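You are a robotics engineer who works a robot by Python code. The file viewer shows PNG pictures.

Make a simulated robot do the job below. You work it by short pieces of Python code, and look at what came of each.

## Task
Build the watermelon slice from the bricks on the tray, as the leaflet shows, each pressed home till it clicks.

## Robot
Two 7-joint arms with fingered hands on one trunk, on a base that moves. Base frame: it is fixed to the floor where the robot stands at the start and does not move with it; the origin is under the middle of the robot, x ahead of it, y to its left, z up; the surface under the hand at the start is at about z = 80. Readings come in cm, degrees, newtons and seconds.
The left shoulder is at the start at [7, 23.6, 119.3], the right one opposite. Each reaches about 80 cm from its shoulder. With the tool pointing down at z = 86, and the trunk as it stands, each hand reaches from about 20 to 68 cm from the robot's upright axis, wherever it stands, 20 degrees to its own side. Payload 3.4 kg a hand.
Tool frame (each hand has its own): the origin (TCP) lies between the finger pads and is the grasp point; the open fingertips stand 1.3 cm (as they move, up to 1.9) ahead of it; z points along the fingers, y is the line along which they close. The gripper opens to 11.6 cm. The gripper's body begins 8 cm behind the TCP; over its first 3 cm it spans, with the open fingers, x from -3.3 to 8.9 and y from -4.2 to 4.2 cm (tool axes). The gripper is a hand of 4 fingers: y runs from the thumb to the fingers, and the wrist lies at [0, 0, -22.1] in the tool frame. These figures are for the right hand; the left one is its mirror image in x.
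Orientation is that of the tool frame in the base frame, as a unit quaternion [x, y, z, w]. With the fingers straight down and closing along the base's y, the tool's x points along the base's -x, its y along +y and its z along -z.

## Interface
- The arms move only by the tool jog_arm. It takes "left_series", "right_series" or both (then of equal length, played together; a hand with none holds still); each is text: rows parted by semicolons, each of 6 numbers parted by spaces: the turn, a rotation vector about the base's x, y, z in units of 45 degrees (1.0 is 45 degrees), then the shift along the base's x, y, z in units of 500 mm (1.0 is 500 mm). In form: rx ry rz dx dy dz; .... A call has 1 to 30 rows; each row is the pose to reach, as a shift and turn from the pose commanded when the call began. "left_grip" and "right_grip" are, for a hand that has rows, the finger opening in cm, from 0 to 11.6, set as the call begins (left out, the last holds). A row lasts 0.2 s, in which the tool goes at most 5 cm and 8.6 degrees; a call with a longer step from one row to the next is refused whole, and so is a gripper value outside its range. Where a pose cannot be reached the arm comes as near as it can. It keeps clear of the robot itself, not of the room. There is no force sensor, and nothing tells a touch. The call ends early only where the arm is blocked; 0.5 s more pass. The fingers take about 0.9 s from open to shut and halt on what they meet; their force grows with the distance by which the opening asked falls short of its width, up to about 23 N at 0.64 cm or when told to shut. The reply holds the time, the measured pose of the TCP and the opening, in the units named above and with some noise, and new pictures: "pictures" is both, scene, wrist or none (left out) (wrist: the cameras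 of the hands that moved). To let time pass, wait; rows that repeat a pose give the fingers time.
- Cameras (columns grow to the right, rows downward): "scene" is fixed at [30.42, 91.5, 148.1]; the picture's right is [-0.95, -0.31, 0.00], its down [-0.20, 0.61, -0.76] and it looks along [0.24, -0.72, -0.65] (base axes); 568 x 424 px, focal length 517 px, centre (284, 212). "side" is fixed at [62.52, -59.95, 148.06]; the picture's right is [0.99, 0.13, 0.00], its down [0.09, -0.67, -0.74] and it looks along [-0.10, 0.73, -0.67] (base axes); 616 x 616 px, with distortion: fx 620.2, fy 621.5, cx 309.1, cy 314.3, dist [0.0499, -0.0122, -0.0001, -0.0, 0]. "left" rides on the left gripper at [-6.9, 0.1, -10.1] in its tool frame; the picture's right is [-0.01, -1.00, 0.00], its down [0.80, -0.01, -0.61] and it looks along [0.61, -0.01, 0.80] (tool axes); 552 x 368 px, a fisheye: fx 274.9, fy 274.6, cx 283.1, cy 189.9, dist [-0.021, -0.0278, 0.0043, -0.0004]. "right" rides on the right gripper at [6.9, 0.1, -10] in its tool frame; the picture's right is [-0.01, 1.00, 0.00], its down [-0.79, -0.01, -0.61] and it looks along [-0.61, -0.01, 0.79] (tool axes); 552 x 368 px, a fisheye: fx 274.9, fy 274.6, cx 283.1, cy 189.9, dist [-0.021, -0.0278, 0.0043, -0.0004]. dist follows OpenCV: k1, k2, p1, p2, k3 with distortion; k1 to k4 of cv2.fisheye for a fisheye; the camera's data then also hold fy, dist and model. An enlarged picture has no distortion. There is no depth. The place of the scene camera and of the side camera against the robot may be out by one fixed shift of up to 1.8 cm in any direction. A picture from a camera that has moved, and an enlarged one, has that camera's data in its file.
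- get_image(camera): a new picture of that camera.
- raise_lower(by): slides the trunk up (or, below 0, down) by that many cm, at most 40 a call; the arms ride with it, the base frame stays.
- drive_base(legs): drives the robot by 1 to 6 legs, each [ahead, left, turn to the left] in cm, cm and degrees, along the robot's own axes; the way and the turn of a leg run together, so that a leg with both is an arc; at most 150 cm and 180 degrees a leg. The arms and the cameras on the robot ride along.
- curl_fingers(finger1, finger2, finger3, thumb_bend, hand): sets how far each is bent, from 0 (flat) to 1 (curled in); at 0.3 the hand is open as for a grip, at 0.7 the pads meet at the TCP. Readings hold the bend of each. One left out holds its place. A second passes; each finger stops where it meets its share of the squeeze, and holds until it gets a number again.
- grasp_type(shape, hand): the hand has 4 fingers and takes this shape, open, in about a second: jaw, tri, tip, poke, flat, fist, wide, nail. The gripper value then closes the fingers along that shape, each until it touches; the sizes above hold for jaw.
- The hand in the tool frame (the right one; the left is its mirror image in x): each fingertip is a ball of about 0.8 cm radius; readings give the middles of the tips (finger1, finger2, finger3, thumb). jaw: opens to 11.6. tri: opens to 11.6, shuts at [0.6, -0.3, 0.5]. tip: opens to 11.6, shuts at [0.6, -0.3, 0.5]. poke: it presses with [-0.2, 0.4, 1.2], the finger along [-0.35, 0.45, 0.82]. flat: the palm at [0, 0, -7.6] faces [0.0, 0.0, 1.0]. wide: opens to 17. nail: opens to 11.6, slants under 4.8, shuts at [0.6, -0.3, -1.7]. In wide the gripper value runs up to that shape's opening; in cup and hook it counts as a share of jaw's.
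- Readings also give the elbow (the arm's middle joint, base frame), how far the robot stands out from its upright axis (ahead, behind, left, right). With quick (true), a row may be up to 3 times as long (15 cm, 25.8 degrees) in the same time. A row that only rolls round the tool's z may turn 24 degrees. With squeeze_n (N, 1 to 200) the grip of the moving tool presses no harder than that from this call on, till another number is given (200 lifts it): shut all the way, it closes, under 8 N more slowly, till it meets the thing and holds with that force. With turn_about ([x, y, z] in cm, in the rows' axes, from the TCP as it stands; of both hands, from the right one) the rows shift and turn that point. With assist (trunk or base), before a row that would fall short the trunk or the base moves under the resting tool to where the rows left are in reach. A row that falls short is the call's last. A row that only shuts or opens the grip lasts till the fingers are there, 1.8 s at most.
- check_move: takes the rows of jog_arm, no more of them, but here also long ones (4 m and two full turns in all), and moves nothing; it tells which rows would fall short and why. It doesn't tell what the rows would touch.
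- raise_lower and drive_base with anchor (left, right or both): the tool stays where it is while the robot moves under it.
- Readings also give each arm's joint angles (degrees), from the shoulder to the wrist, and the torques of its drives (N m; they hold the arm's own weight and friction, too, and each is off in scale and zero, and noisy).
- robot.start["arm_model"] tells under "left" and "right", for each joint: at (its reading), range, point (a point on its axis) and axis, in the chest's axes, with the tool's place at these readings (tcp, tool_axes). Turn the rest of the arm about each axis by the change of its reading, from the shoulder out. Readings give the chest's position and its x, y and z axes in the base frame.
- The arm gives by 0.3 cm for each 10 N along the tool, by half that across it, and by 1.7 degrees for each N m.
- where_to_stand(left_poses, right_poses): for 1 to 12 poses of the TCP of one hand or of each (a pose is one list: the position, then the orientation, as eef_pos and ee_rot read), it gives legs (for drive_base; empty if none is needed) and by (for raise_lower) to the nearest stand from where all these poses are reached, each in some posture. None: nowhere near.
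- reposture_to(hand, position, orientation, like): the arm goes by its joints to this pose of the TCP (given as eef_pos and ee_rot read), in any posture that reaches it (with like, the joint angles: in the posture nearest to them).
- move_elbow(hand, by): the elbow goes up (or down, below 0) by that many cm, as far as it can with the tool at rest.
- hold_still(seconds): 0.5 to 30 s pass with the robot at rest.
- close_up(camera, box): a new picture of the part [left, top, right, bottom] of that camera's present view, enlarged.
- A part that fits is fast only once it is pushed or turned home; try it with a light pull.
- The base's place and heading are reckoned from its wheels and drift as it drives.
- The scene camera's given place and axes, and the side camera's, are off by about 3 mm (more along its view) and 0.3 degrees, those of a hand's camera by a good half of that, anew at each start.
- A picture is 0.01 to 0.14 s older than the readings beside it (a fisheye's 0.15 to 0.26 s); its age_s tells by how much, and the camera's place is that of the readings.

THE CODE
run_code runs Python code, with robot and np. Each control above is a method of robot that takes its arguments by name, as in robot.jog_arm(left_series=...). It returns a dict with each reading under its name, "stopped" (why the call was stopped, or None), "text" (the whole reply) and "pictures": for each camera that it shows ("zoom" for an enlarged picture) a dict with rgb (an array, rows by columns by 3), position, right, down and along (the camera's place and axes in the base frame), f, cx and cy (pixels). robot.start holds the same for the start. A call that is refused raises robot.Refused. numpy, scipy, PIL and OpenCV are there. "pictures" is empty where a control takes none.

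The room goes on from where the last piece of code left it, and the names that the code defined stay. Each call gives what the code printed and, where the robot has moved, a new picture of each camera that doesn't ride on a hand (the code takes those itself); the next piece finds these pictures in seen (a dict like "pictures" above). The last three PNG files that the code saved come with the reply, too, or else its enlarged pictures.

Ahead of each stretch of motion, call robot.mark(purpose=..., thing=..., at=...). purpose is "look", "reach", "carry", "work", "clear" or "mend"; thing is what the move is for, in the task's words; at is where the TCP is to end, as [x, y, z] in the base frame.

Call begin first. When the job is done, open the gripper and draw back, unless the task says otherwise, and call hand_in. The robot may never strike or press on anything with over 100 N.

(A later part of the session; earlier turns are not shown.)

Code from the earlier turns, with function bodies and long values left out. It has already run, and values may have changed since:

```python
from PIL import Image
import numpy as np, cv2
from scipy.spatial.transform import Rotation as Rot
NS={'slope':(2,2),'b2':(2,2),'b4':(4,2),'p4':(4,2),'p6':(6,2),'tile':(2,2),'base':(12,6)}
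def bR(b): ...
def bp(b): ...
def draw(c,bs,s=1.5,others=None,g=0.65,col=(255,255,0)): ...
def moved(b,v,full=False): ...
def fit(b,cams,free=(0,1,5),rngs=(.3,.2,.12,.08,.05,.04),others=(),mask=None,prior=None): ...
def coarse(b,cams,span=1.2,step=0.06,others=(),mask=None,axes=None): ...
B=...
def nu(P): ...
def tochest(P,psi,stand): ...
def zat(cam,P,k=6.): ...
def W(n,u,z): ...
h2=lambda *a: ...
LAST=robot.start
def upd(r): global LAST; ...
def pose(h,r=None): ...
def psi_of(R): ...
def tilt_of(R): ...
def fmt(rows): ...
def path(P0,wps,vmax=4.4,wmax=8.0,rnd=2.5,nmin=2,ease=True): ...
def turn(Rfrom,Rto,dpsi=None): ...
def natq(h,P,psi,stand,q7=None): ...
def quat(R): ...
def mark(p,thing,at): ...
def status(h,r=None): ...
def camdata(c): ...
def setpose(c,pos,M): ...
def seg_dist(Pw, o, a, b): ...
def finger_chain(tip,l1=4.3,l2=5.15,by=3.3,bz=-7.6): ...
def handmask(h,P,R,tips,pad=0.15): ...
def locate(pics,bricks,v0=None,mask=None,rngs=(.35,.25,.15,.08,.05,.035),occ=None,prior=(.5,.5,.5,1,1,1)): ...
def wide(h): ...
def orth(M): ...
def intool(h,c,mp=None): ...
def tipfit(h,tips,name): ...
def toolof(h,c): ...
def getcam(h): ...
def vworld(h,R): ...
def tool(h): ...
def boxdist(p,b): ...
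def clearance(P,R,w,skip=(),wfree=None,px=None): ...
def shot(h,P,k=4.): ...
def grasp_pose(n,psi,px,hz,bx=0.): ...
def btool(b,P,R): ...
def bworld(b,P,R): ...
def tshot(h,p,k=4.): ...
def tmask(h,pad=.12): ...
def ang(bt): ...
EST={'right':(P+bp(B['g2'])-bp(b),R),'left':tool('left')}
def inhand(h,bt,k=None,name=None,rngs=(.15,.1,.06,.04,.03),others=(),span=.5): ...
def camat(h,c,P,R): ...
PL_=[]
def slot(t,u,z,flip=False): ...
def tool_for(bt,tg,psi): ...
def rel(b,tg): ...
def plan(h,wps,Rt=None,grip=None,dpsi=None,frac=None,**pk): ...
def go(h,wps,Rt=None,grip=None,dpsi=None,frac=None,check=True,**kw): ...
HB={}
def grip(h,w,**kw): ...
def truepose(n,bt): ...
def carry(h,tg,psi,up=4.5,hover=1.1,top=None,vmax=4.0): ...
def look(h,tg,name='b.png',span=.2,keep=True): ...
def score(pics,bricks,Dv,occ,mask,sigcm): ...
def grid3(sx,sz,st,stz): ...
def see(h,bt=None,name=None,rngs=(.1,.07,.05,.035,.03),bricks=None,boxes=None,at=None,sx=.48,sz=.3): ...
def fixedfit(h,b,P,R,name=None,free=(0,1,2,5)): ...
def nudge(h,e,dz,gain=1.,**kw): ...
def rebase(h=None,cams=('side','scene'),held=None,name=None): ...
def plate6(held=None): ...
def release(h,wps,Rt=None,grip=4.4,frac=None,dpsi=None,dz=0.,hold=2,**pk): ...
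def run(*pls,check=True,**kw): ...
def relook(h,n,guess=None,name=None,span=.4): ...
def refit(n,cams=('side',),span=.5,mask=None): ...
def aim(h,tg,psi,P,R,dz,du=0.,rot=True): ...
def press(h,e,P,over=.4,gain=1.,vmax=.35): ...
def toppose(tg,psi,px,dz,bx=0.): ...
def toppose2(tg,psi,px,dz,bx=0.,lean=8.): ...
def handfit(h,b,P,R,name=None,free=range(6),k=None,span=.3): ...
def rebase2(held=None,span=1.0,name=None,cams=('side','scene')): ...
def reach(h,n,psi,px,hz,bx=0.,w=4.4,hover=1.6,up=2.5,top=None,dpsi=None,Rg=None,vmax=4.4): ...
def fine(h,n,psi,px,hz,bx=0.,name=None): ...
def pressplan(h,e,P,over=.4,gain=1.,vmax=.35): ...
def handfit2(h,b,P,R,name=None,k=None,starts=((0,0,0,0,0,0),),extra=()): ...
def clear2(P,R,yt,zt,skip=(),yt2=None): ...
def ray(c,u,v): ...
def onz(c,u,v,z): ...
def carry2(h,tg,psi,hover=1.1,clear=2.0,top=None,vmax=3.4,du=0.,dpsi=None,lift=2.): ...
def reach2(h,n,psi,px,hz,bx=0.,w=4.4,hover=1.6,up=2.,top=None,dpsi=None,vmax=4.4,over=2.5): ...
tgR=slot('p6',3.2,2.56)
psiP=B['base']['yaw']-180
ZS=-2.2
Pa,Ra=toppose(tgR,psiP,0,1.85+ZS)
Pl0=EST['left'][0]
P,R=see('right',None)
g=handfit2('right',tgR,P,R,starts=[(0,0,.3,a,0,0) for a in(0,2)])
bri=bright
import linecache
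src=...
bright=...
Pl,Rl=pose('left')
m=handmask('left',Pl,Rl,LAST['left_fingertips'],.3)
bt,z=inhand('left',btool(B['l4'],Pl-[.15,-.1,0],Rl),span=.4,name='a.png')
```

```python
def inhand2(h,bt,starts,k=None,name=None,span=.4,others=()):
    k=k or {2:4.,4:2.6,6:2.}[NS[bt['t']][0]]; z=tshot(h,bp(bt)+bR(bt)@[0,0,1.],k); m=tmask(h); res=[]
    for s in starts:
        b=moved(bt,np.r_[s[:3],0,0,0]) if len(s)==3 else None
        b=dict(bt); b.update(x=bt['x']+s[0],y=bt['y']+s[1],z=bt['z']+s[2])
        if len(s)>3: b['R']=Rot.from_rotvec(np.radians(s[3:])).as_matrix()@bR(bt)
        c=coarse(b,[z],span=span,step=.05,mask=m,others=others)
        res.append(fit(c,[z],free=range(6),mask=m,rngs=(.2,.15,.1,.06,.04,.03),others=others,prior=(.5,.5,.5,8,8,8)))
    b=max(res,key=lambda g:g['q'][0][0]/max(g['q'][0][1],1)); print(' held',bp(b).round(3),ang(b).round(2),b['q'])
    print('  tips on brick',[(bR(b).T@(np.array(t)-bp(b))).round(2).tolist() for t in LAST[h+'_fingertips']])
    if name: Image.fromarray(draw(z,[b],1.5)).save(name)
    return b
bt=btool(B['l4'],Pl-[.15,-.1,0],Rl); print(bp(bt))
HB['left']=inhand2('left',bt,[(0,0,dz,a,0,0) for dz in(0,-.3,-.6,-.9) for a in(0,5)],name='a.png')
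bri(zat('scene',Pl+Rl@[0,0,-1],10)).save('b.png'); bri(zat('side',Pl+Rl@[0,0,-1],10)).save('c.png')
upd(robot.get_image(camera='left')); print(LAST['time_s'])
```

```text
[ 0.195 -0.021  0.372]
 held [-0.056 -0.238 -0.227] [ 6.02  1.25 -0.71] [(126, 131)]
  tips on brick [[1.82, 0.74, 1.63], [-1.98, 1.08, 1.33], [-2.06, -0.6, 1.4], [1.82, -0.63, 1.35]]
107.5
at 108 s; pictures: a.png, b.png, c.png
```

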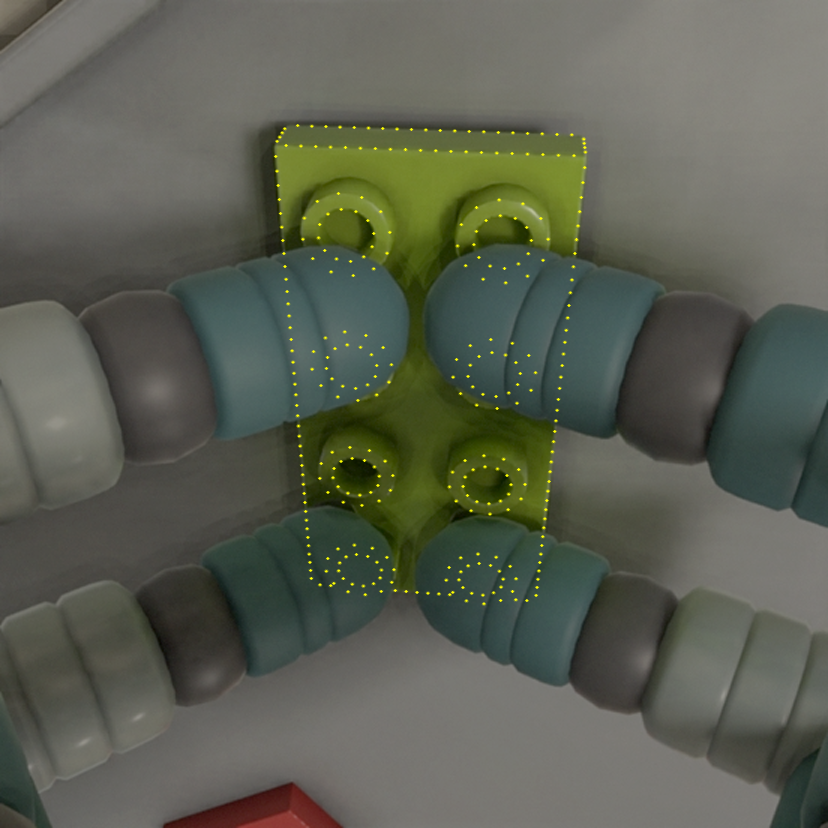

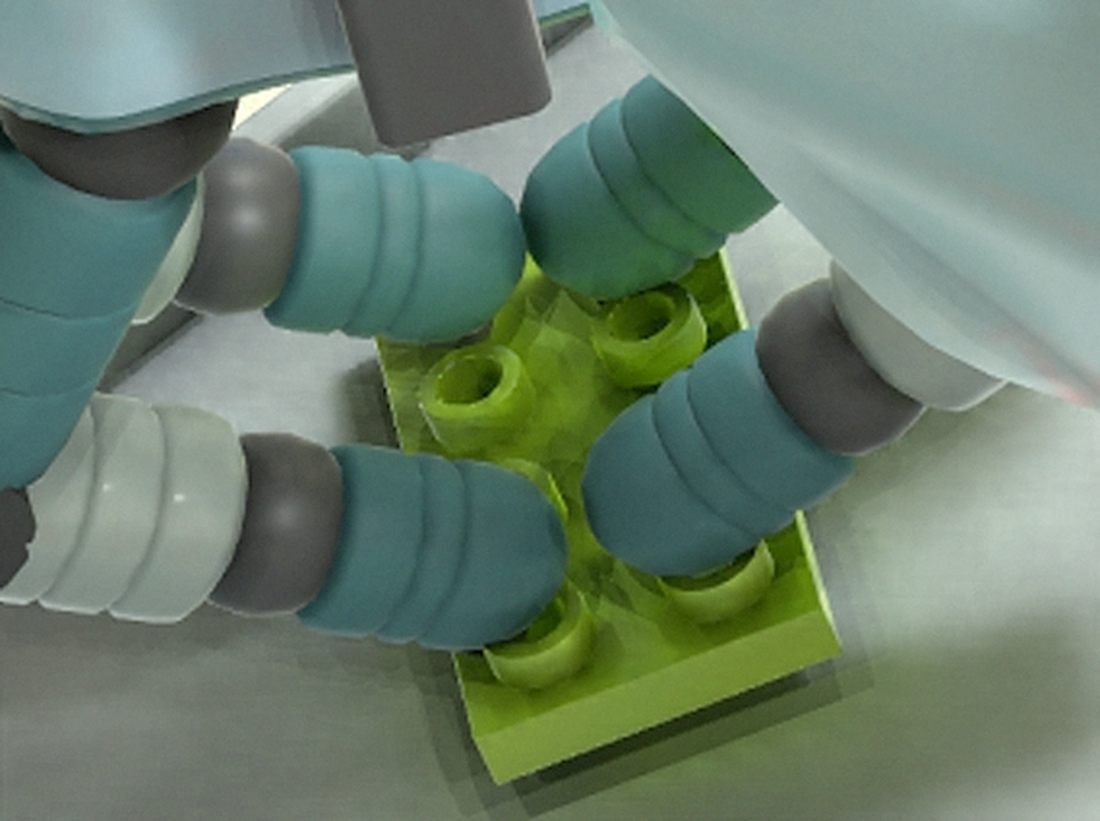

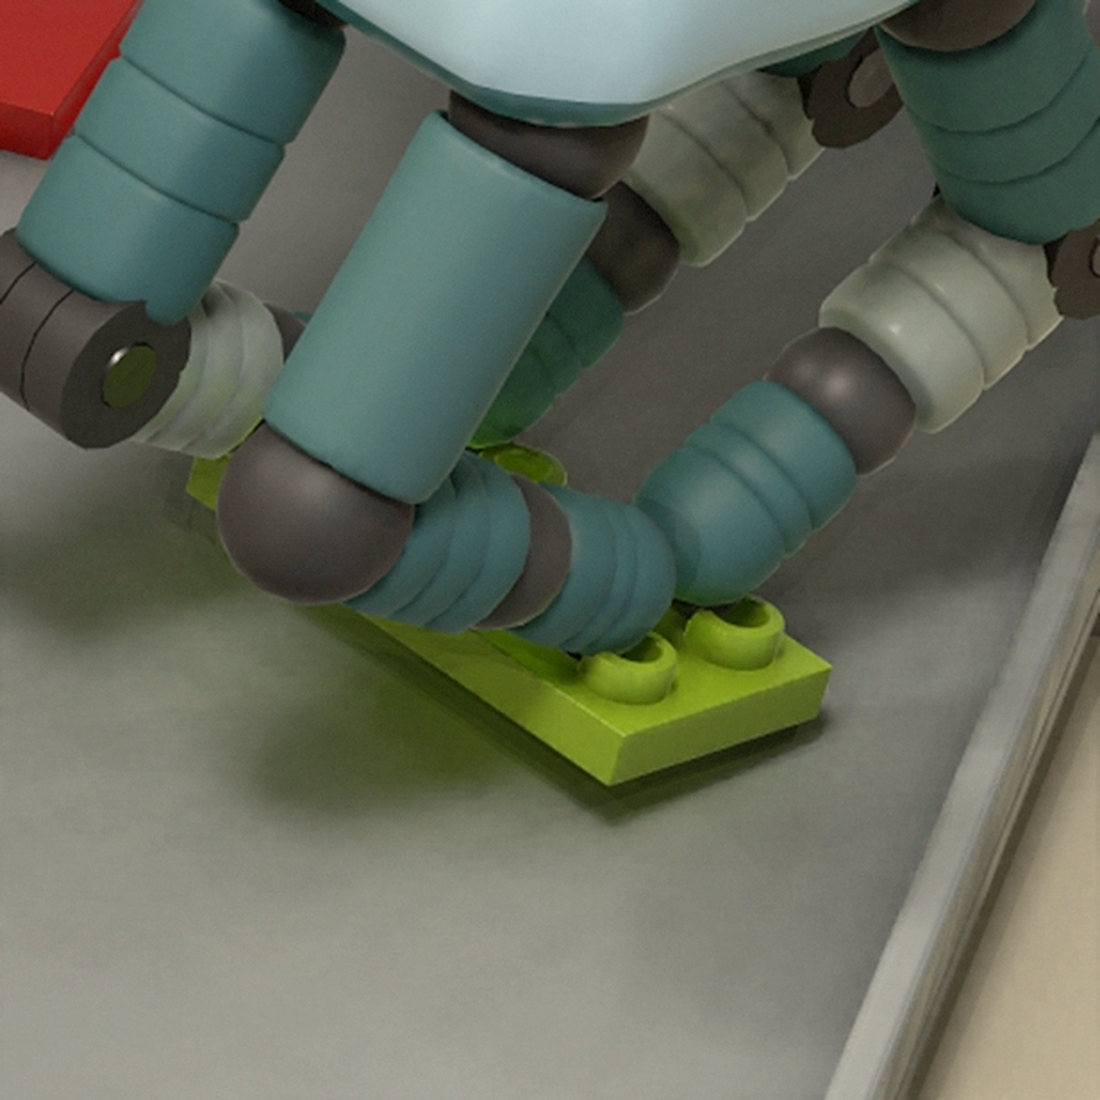

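```python
Pr,Rr=see('right',None); EST['right']=(Pr,EST['right'][1])
Pc,Ra=toppose(tgR,psiP,0,-.15+ZS); Pb,_=toppose(tgR,psiP,0,1.2+ZS); Pa,_=toppose(tgR,psiP,0,1.85+ZS)
w=np.radians(turn(EST['right'][1],Ra))
rr=[(w,p-Pr) for p in(Pa,Pa,Pa*.7+Pb*.3,Pb,Pb*.75+Pc*.25,Pb*.5+Pc*.5,Pb*.25+Pc*.75,Pc)]
Rl=EST['left'][1]; dl=Rl@np.array([-.1,-.2,0]); z0=np.zeros(3)
rl=[(z0,np.array([0,0,-.3]))]*3+[(z0,dl*f_+[0,0,-.3-.65*f_]) for f_ in(.2,.5,.8,1,1)]
mark('work','lime 2x6 plate',Pc)
r=upd(robot.jog_arm(right_series=fmt(rr),left_series=fmt(rl),right_grip=0,left_grip=3.8,squeeze_n=200))
EST['right']=(Pc,Ra); EST['left']=(EST['left'][0]+rl[-1][1],Rl); status('right'); status('left'); print(pose('right')[0]-Pc)
rebase2(held=tgR,span=.7,cams=('side',)); tgR=slot('p6',3.2,2.56)
P,R=see('right',None,sz=.75); g=handfit2('right',tgR,P,R,starts=[(0,0,z_,a,0,0) for z_,a in((0,0),(.2,0),(.2,4))],name='b.png'); print(*rel(g,tgR),g['q'])
print([(bR(tgR).T@(P+R@np.array(t)-bp(tgR))).round(2).tolist() for t in LAST['right_fingertips']])
bt=dict(HB['left']); bt.update(x=0.,y=0.,z=-.6,R=btool(B['l4'],*EST['left'])['R'])
HB['left']=inhand2('left',bt,[(0,0,0),(0,0,.3)],name='a.png',span=.6)
```

```text
seen-est [ 0.044 -0.003  0.014] [0.04 0.03 0.08] (1516, 1933, 0.32)
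right t 109.7 P [48.12 19.39 82.99] psi -106.26 tilt [ 0.41 -0.55] w 0.01 q [69.2, 13.6, -95.7, 102.1, 67.4, -83.9, 90.8] 
   tq [1.39, -0.88, -2.12, 1.61, 0.73, 0.1, -0.12] tips [[1.87, 0.51, -2.2], [-1.97, 0.47, -2.25], [-1.85, -0.45, -2.14], [1.96, -0.36, -2.13]]
left t 109.7 P [76.9  39.25 80.8 ] psi -49.95 tilt [0.25 0.26] w 3.79 q [57.2, 35.2, -60.7, 59.5, 63.0, -84.2, 75.0] 
   tq [9.9, 3.64, 3.12, 0.38, -0.91, 0.51, -0.07] tips [[-1.88, 2.65, -1.69], [1.91, 2.62, -1.61], [1.86, -2.41, -1.88], [-1.9, -2.51, -1.62]]
[ 0.185 -0.013  0.719]
 plate moved [-0.006 -0.002  0.   ] 0.0 [(1069, 1104)]
 seen-est [-0.011 -0.023  0.683] [ 0.46 -0.3  -0.48] (1089, 1208, 0.31)
[0.009 0.006 0.015] [ 0.06 -0.09  0.12] [(194, 213)]
[[1.83, -0.51, 1.65], [-2.01, -0.44, 1.67], [-1.88, 0.48, 1.56], [1.92, 0.36, 1.58]]
 held [ 0.199  0.078 -0.316] [-2.09  2.53 -1.3 ] [(92, 330)]
  tips on brick [[2.08, 2.57, 1.37], [-1.71, 2.62, 1.12], [-1.79, -2.39, 1.58], [1.98, -2.58, 1.49]]
at 110 s; pictures: scene, side, b.png, a.png
```

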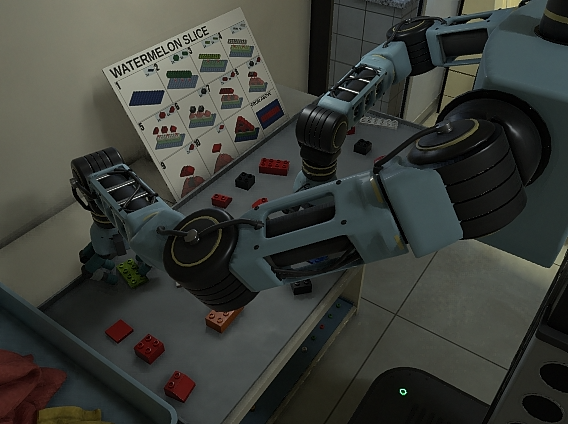

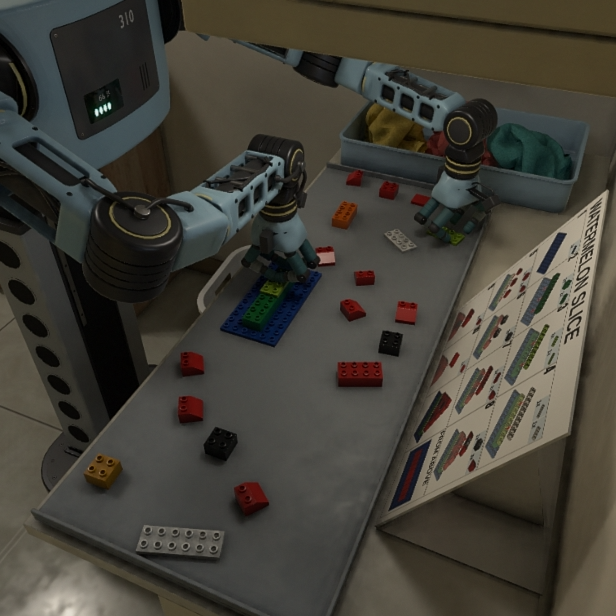

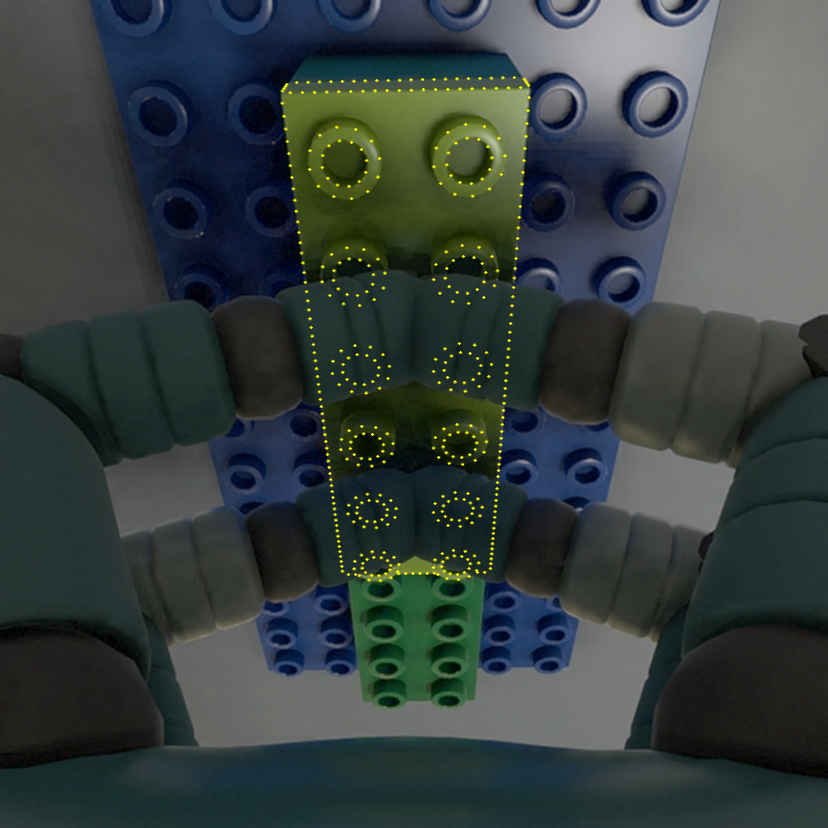

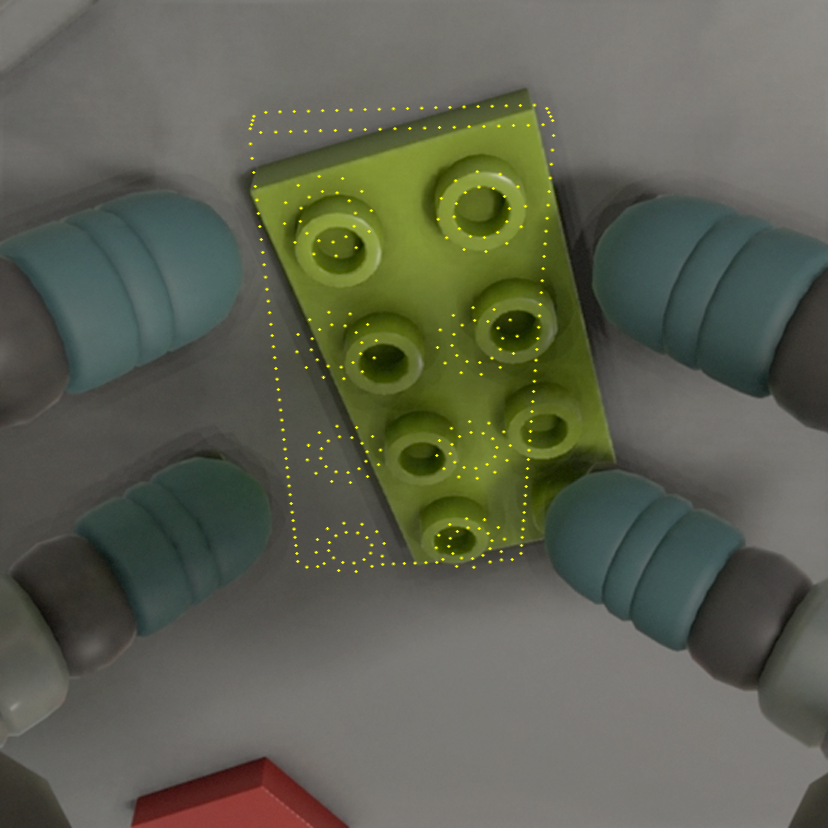

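```python
PL_.append(dict(tgR)); refit('w6')
w6=dict(B['w6'])
for du,dn in((0,0),(1,0),(1.4,0),(1.4,-.6),(1.8,-.6)):
    d=W(dn,du,0)-W(0,0,0); B['w6'].update(x=w6['x']+d[0],y=w6['y']+d[1])
    Pg,Rg=grasp_pose('w6',B['w6']['yaw'],0,1.0-2.1); print(du,dn,clear2(Pg,Rg,2.55,-1.6,skip=['w6']))
B['w6']=w6
Pg,Rg=grasp_pose('w6',w6['yaw']-180,0,1.45+ZS); print(clear2(Pg,Rg,.45,-1.7,skip=['w6']))
pr=reach2('right','w6',w6['yaw']-180,0,1.45+ZS,w=None,hover=1.3,up=3.)
mark('reach','white 2x6 plate',pr['end'][0])
Pl,Rl=pose('left'); print(Pl-EST['left'][0])
pl=plan('left',[EST['left'][0]+[0,0,1.6]],vmax=.6)
run(pr,pl); status('left')
Pl,Rl=pose('left'); m=handmask('left',Pl,Rl,LAST['left_fingertips'],.3)
zs_=[zat(c,bp(B['l4'])+[0,0,.5]) for c in('side','scene')]
res=[fit(coarse(dict(B['l4'],yaw=B['l4']['yaw']+a),zs_,span=1.3,step=.08,mask=m),zs_,rngs=(.2,.15,.1,.06,.04),mask=m) for a in(-22,-18,-14,14,18,22)]
b=max(res,key=lambda g:sum(q[0] for q in g['q'])); print(bp(b),b['yaw'],b['q']); Image.fromarray(draw(zs_[1],[b],1.5)).save('b.png')
B['l4'].update(x=b['x'],y=b['y'],yaw=b['yaw'])
HB['left']=inhand2('left',btool(B['l4'],Pl-[.15,-.1,0],Rl),[(0,0,0)],name='a.png',span=.5)
```

```text
w6 moved [-0. -0.  0.] -0.01 [(516, 540)]
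0 0 [('rimR', -0.52), ('sC', 2.44), ('k1', 4.14), ('ye', 7.34)]
1 0 [('rimR', -0.19), ('sC', 2.01), ('k1', 3.22), ('ye', 7.41)]
1.4 0 [('rimR', 0.08), ('sC', 1.81), ('k1', 2.87), ('ye', 7.46)]
1.4 -0.6 [('rimR', 0.08), ('sC', 2.34), ('k1', 2.85), ('ye', 6.89)]
1.8 -0.6 [('rimR', 0.42), ('sC', 2.18), ('k1', 2.5), ('ye', 6.97)]
[('rimR', 0.32), ('sC', 2.44), ('k1', 5.25), ('ye', 7.59)]
[ 0.021 -0.541  0.422]
right 14 rows t=113.9 read-est [ 0.05 -0.1  -0.01] [-0.22 -0.35 -0.08] w 0.01
left 14 rows t=113.9 read-est [ 0.14 -0.38  0.08] [ 0.16 -0.2  -0.12] w 3.9
left t 113.9 P [77.02 39.41 82.06] psi -49.90 tilt [ 0.16 -0.2 ] w 3.9 q [57.7, 36.7, -60.0, 62.1, 63.2, -85.7, 75.7] 
   tq [13.0, 2.62, 5.2, 2.49, 0.02, 0.04, 0.02] tips [[-1.88, 2.65, -1.69], [1.91, 2.62, -1.61], [2.0, -2.59, -1.6], [-1.9, -2.51, -1.62]]
[75.954 39.225 80.958] -32.28384312529042 [(160, 167), (317, 325)]
 held [ 0.289 -0.963  1.155] [  0.05   0.09 -17.6 ] [(288, 301)]
  tips on brick [[3.16, 2.79, 2.85], [-0.47, 3.9, 2.77], [-2.13, -1.04, 2.75], [1.61, -2.14, 2.78]]
at 114 s; pictures: scene, side, b.png, a.png
```

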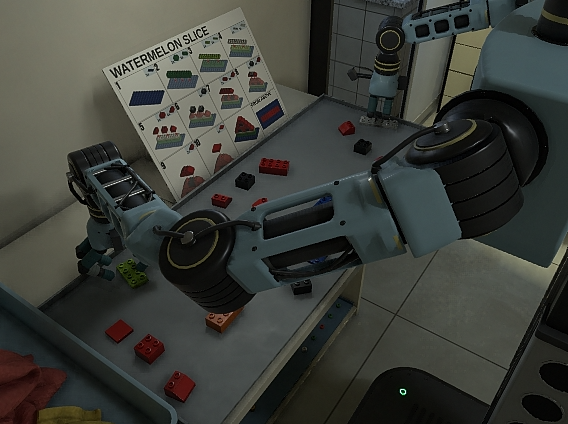

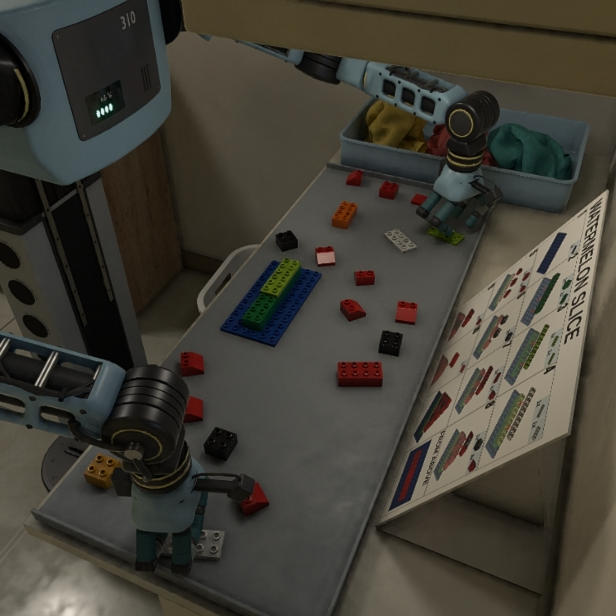

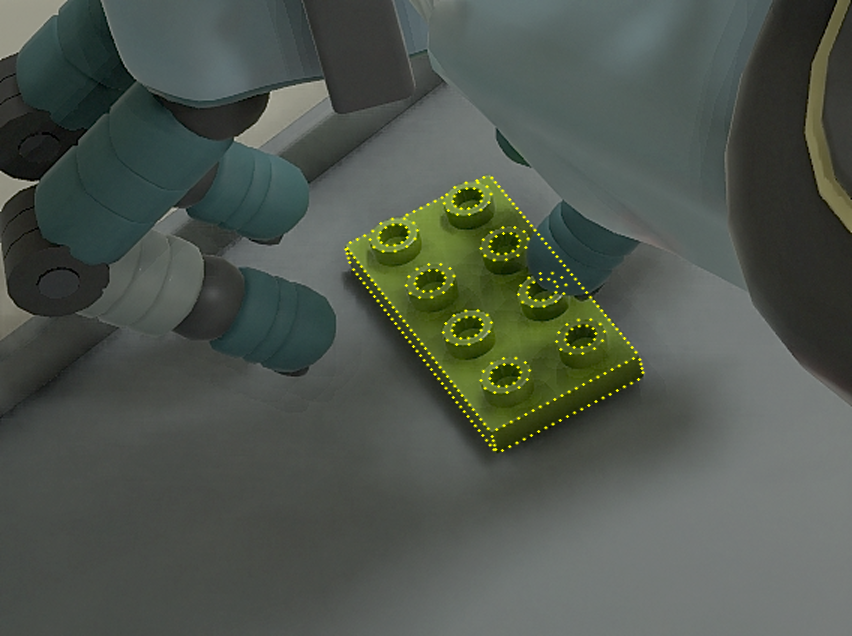

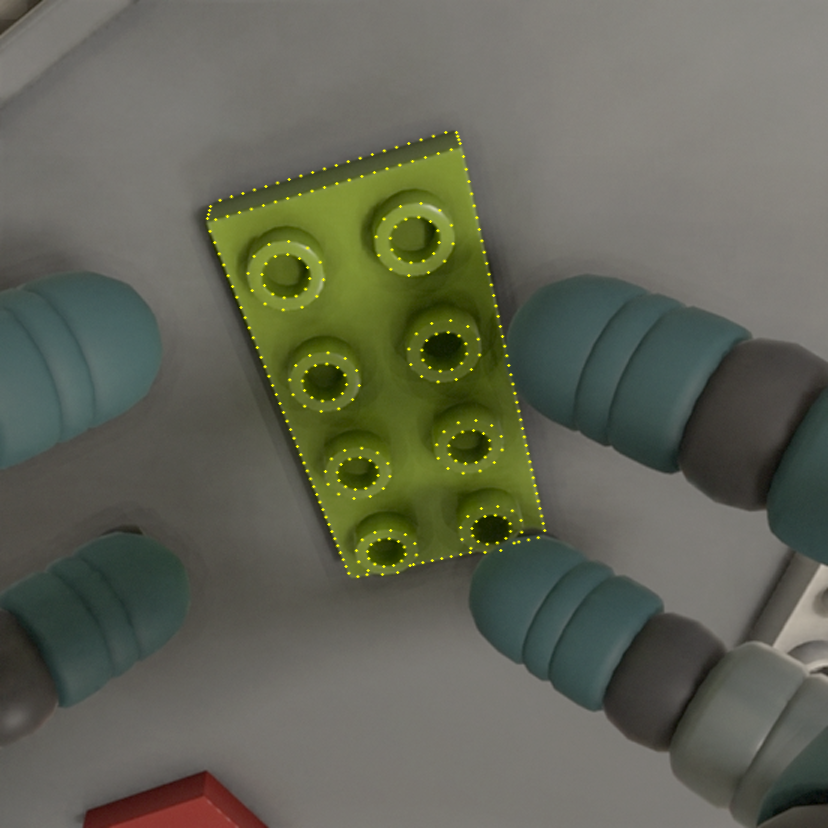

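```python
Pl,Rl=truepose('l4',HB['left']); print(Pl-pose('left')[0]); EST['left']=(Pl,EST['left'][1])
Pg,Rg=grasp_pose('l4',B['l4']['yaw'],0,-.62-.5); print(clear2(Pg,Rg,2.6,-1.6,skip=['l4']))
pl=plan('left',[Pg+[0,0,1.5],Pg],Rg,vmax=.8,rnd=.4)
Pw,Rw=fine('right','w6',B['w6']['yaw']-180,0,1.35+ZS,name='a.png')
d=W(-.6,2.1,0)-W(0,0,0)
pr=plan('right',[Pw,Pw+d,Pw+d+[0,0,.9]],Rw,vmax=.7,rnd=.15,frac=[1,1,1])
mark('work','white 2x6 plate',Pw+d)
run(pl,pr); status('left'); status('right')
HB['left']=inhand2('left',btool(B['l4'],*EST['left']),[(0,0,0)],name='b.png',span=.4)
b=dict(B['w6']); b.update(x=b['x']+d[0],y=b['y']+d[1])
HB['right']=inhand2('right',btool(b,*EST['right']),[(0,0,0)],name='a.png',span=1.)
```

```text
[-0.145  0.215  0.054]
[('rimB', 1.69), ('w4', 1.69), ('leaflet', 2.48), ('ti', 5.86)]
 held [ 0.037 -0.077  0.97 ] [-0.03 -0.56 -0.04] [(240, 245)]
 true-est [-0.04 -0.08 -0.08] [ 0.06 -0.56 -0.04] read [ 0.05 -0.1  -0.01]
left 8 rows t=115.9 read-est [ 0.17 -0.23  0.08] [ 0.39  0.12 -0.13] w 3.9
right 8 rows t=115.9 read-est [0.22 0.18 0.02] [-0.22 -0.35 -0.08] w 0.01
left t 115.9 P [76.12 38.99 80.42] psi -32.41 tilt [0.39 0.12] w 3.9 q [54.5, 35.8, -58.4, 62.7, 60.8, -84.8, 94.0] 
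   tq [13.24, 1.95, 4.84, 2.35, -0.04, 0.09, 0.02] tips [[-1.88, 2.65, -1.69], [1.91, 2.62, -1.61], [2.0, -2.59, -1.6], [-1.9, -2.51, -1.62]]
right t 115.9 P [ 44.17 -24.47  81.53] psi -177.48 tilt [-0.22 -0.35] w 0.01 q [64.0, 74.7, -87.1, 97.5, 79.4, -68.7, 96.1] 
   tq [5.73, 3.18, 3.39, 0.82, -0.13, 0.16, 0.14] tips [[1.84, 0.29, -2.05], [-1.96, 0.35, -1.89], [-1.84, -0.15, -1.94], [1.86, -0.23, -1.86]]
 held [-0.11  -0.046 -0.526] [ 0.18 -0.37 -0.03] [(319, 330)]
  tips on brick [[1.78, 2.69, 1.16], [-2.01, 2.66, 1.1], [-2.1, -2.55, 1.08], [1.8, -2.47, 1.07]]
 held [-0.193 -0.056  0.557] [ 3.51 -1.66  1.11] [(53, 221)]
  tips on brick [[1.96, -0.15, 2.68], [-1.83, -0.29, 2.42], [-1.72, 0.21, 2.44], [1.98, 0.36, 2.46]]
at 116 s; pictures: scene, side, b.png, a.png
```

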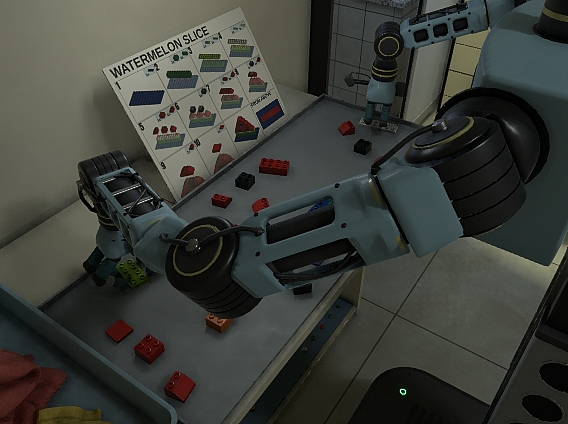

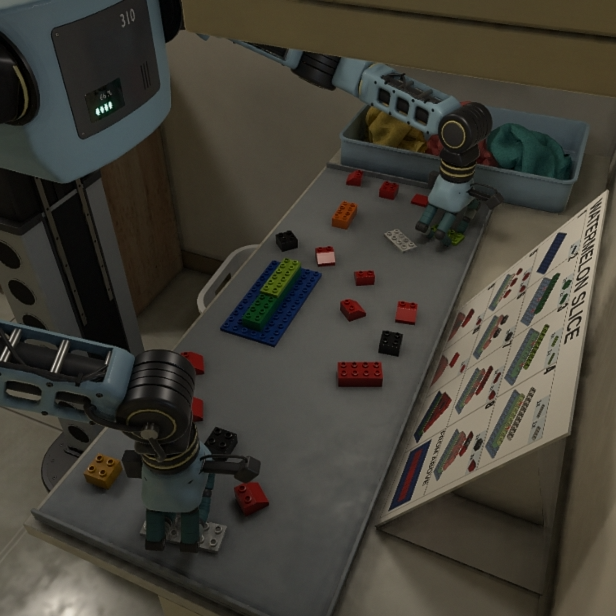

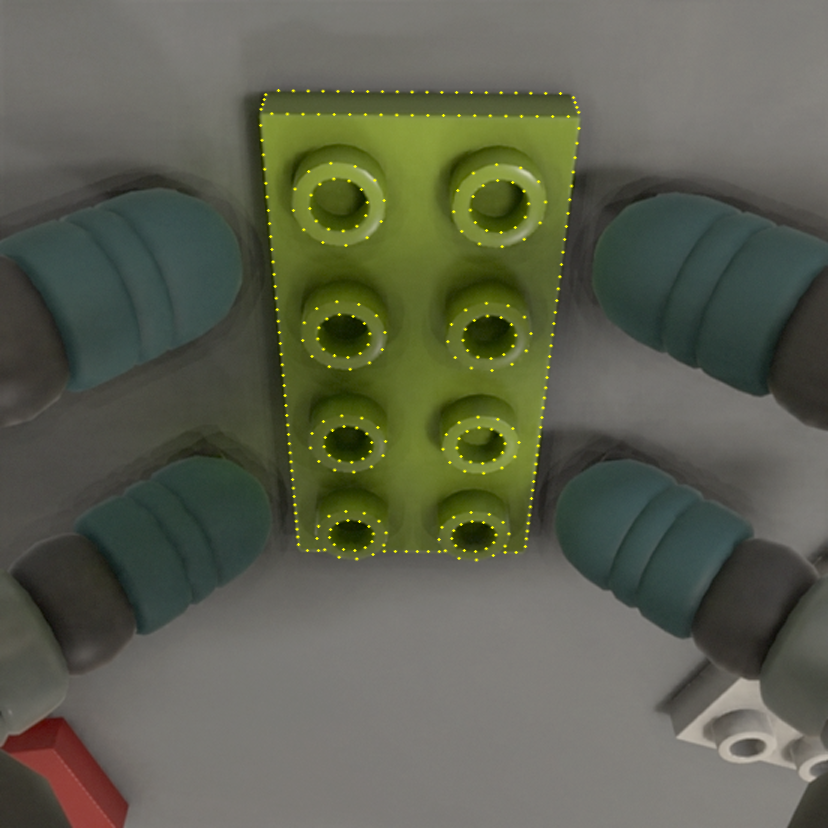

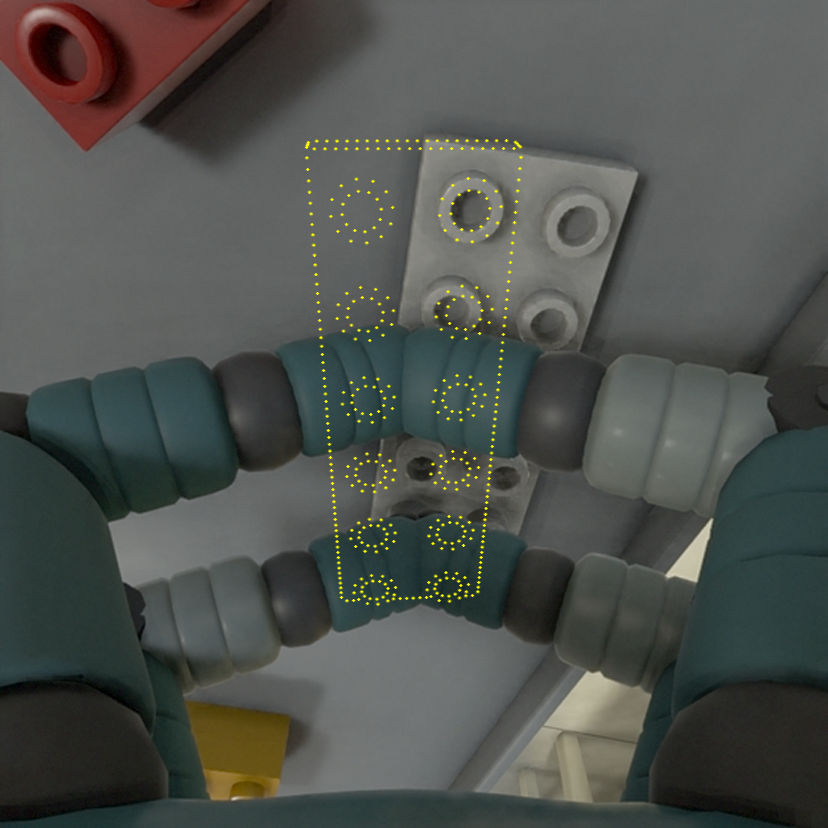

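```python
def refind(n,h=None,yaws=(0,),span=1.3,cams=('side','scene'),name=None,at=None):
    ms=[handmask(a,*pose(a),LAST[a+'_fingertips'],.35) for a in('left','right')]; m=lambda Pw,o: ms[0](Pw,o)|ms[1](Pw,o)
    b0=at or B[n]; zs_=[zat(c,bp(b0)+[0,0,.5]) for c in cams]
    res=[fit(coarse(dict(b0,yaw=b0['yaw']+a),zs_,span=span,step=.08,mask=m),zs_,rngs=(.2,.15,.1,.06,.04),mask=m) for a in yaws]
    b=max(res,key=lambda g:sum(q[0] for q in g['q'])); print(n,'moved',(bp(b)-bp(B[n])).round(2),round(b['yaw']-B[n]['yaw'],1),b['q'])
    if name: Image.fromarray(draw(zs_[0],[b],1.5)).save(name)
    B[n].update(x=b['x'],y=b['y'],yaw=b['yaw'])
mark('reach','lime 2x4 plate',EST['left'][0]+[0,0,-.1])
go('left',[EST['left'][0]+[0,0,-.12]],grip=1.8,squeeze_n=6,nmin=3); status('left')
HB['left']=inhand2('left',HB['left'],[(0,0,0)],name='b.png',span=.3)
refind('w6',yaws=(-12,-9,-6,-3),name='c.png',at=dict(B['w6'],y=B['w6']['y']+1.))
HB['right']=inhand2('right',btool(B['w6'],*EST['right']),[(0,0,0)],name='a.png',span=.4)
for bx in(0,1,2):
    Pg,Rg=grasp_pose('w6',B['w6']['yaw'],0,-1.12,bx); print(bx,nu(bp(B['w6'])),clear2(Pg,Rg,2.45,-1.62,skip=['w6']))
```

```text
left 3 rows t=117.9 read-est [ 0.11 -0.04  0.19] [ 0.33 -0.1  -0.13] w 1.78
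left t 117.9 P [76.06 39.18 80.41] psi -32.41 tilt [ 0.33 -0.1 ] w 1.78 q [54.3, 35.9, -58.3, 62.9, 60.7, -84.6, 94.0] 
   tq [9.69, 1.66, 3.51, 1.64, 0.08, 0.07, -0.01] tips [[-1.92, 1.63, -1.89], [1.88, 1.49, -1.93], [1.93, -1.51, -1.88], [-1.91, -1.57, -1.92]]
 held [-0.08  -0.18  -0.522] [ 0.26  0.09 -2.94] [(195, 203)]
  tips on brick [[1.93, 1.71, 1.38], [-1.87, 1.76, 1.41], [-2.08, -1.23, 1.35], [1.75, -1.49, 1.39]]
w6 moved [-0.11  1.4   0.  ] -8.7 [(110, 130), (195, 205)]
 held [-0.18   1.023  0.515] [-0.28 -0.55  8.68] [(232, 256)]
  tips on brick [[1.94, 0.93, 2.39], [-1.84, 0.3, 2.42], [-1.93, 1.02, 2.5], [1.79, 1.72, 2.34]]
0 [ 49.072 -12.743  80.958] [('rimR', 0.19), ('sC', 1.57), ('k1', 3.07), ('ye', 7.92)]
1 [ 49.072 -12.743  80.958] [('rimR', 0.33), ('sC', 0.72), ('k1', 3.27), ('sB', 8.6)]
2 [ 49.072 -12.743  80.958] [('sC', 0.15), ('rimR', 0.44), ('k1', 3.23), ('sB', 8.96)]
at 118 s; pictures: scene, side, b.png, c.png, a.png
```

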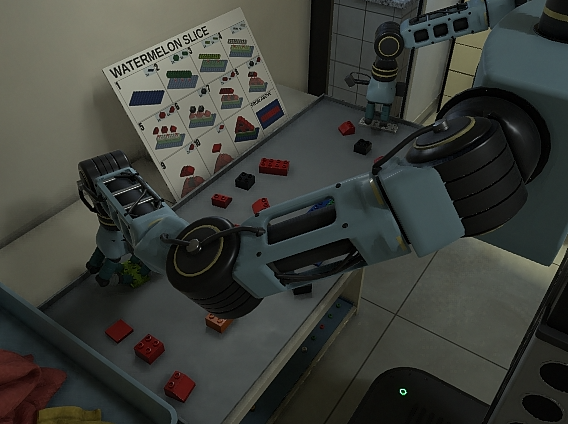

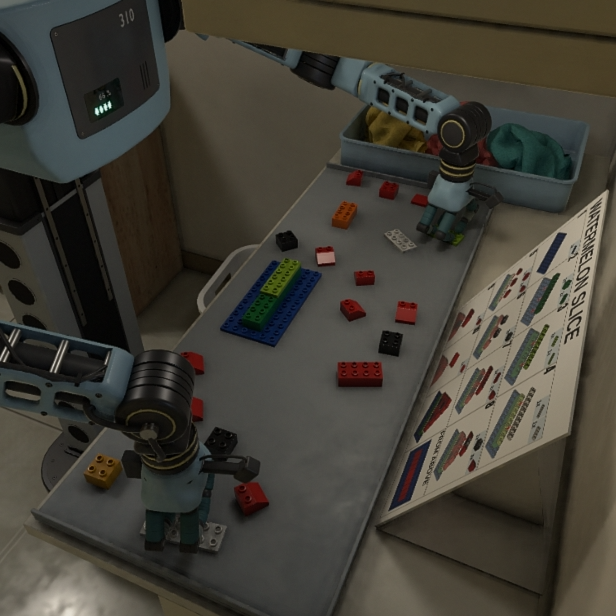

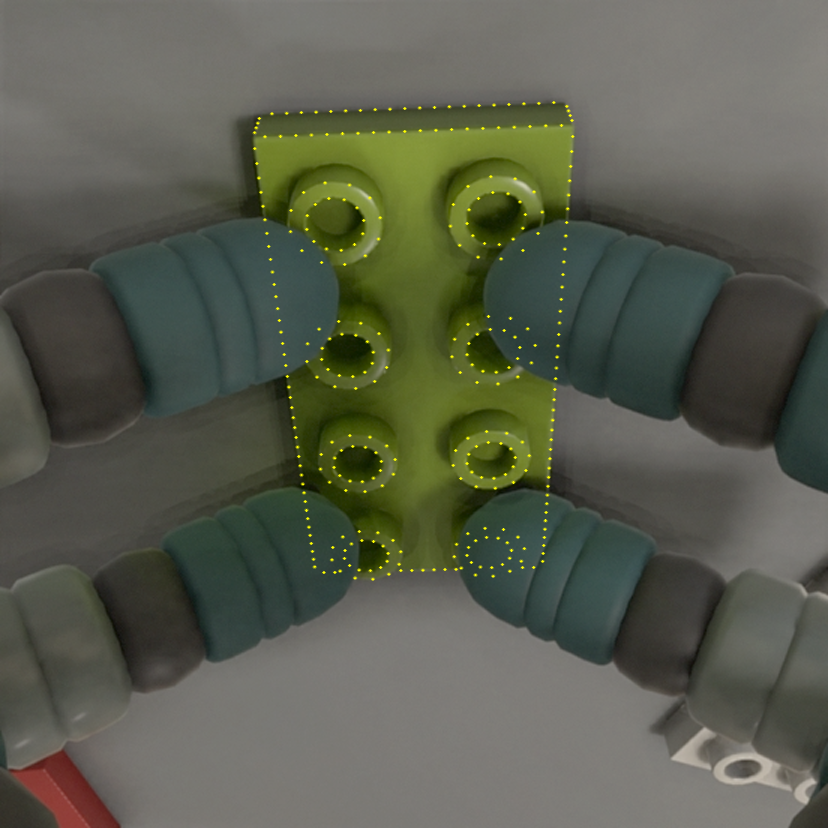

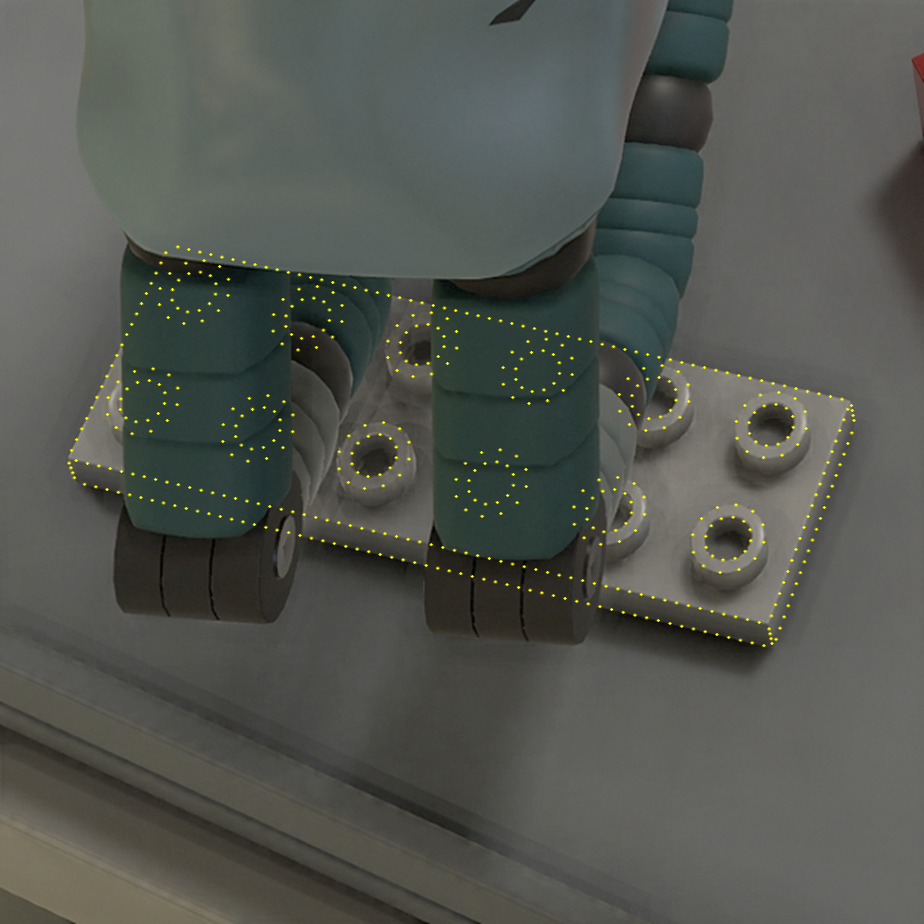

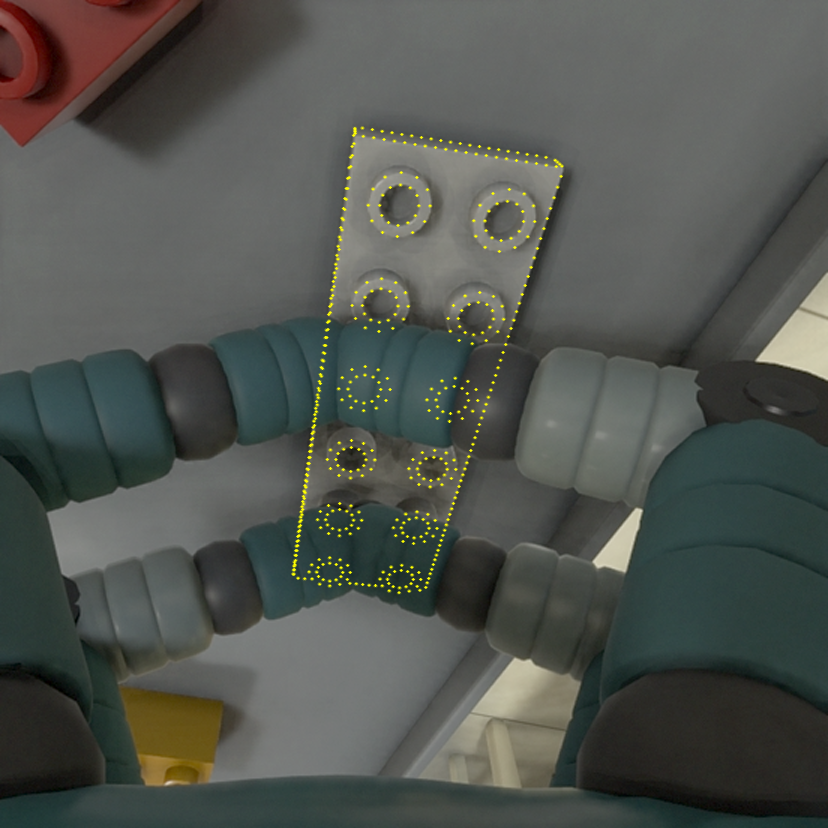

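```python
bw=bworld(HB['left'],*EST['left']); Pl=EST['left'][0].copy()
refind('l4',span=.5,yaws=(2,))
Pl,Rl=truepose('l4',HB['left']); EST['left']=(Pl,EST['left'][1])
Pg,Rg=grasp_pose('l4',B['l4']['yaw'],0,-.9-.5)
pl=release('left',[Pg],Rg,grip=3.7,hold=2,dz=.15,vmax=.25)
Pr,Rr=truepose('w6',HB['right']); print(Pr-EST['right'][0]); EST['right']=(Pr,EST['right'][1])
Pw,Rw=grasp_pose('w6',B['w6']['yaw']-180,0,-.86-.5,bx=.5); Pw=Pw+(W(0,.06,0)-W(0,0,0)); print(clear2(Pw,Rw,2.5,-1.62,skip=['w6']))
pr=plan('right',[np.r_[Pw[:2],Pr[2]-.1],Pw],Rw,grip=3.7,vmax=.5,rnd=.15)
mark('reach','lime 2x4 plate',Pg)
run(pl,pr,squeeze_n=6); status('left'); status('right')
HB['left']=inhand2('left',btool(B['l4'],*EST['left']),[(0,0,0)],name='b.png',span=.5)
HB['right']=inhand2('right',btool(B['w6'],*EST['right']),[(0,0,0)],name='a.png',span=.5)
```

```text
l4 moved [-0.08 -0.16  0.  ] 2.8 [(64, 65), (124, 133)]
[ 0.033  0.239 -0.029]
[('rimR', 0.18), ('sC', 1.01), ('k1', 2.98), ('sB', 8.32)]
left 7 rows t=119.7 read-est [ 0.09 -0.23  0.  ] [ 0.17  0.19 -0.35] w 3.6
right 7 rows t=119.7 read-est [-0.04 -0.08  0.15] [-0.02 -0.34  0.2 ] w 3.64
left t 119.7 P [75.96 38.84 80.06] psi -29.80 tilt [0.17 0.19] w 3.6 q [54.1, 35.1, -57.9, 61.7, 60.4, -84.4, 96.1] 
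   tq [8.97, 1.29, 3.08, 1.67, 0.14, 0.19, 0.03] tips [[-1.91, 2.45, -1.71], [1.87, 2.63, -1.66], [1.96, -2.65, -1.73], [-1.84, -2.52, -1.72]]
right t 119.7 P [ 44.33 -25.51  80.25] psi 174.16 tilt [-0.02 -0.34] w 3.64 q [62.4, 72.8, -86.7, 93.0, 80.1, -67.3, 101.7] 
   tq [5.56, 4.68, 3.35, 1.28, -0.19, 0.35, 0.13] tips [[1.81, 2.6, -1.75], [-1.93, 2.51, -1.61], [-1.85, -2.67, -1.59], [1.85, -2.51, -1.68]]
 held [ 0.017 -0.068 -0.845] [ 0.05 -0.27 -0.43] [(313, 324)]
  tips on brick [[1.95, 2.5, 0.86], [-1.83, 2.71, 0.83], [-1.96, -2.57, 0.89], [1.84, -2.47, 0.86]]
 held [-0.497  0.017 -0.724] [-0.28 -0.23  0.28] [(437, 460)]
  tips on brick [[2.32, -2.58, 1.02], [-1.42, -2.5, 0.87], [-1.37, 2.68, 0.87], [2.33, 2.53, 0.98]]
at 120 s; pictures: scene, side, b.png, a.png
```

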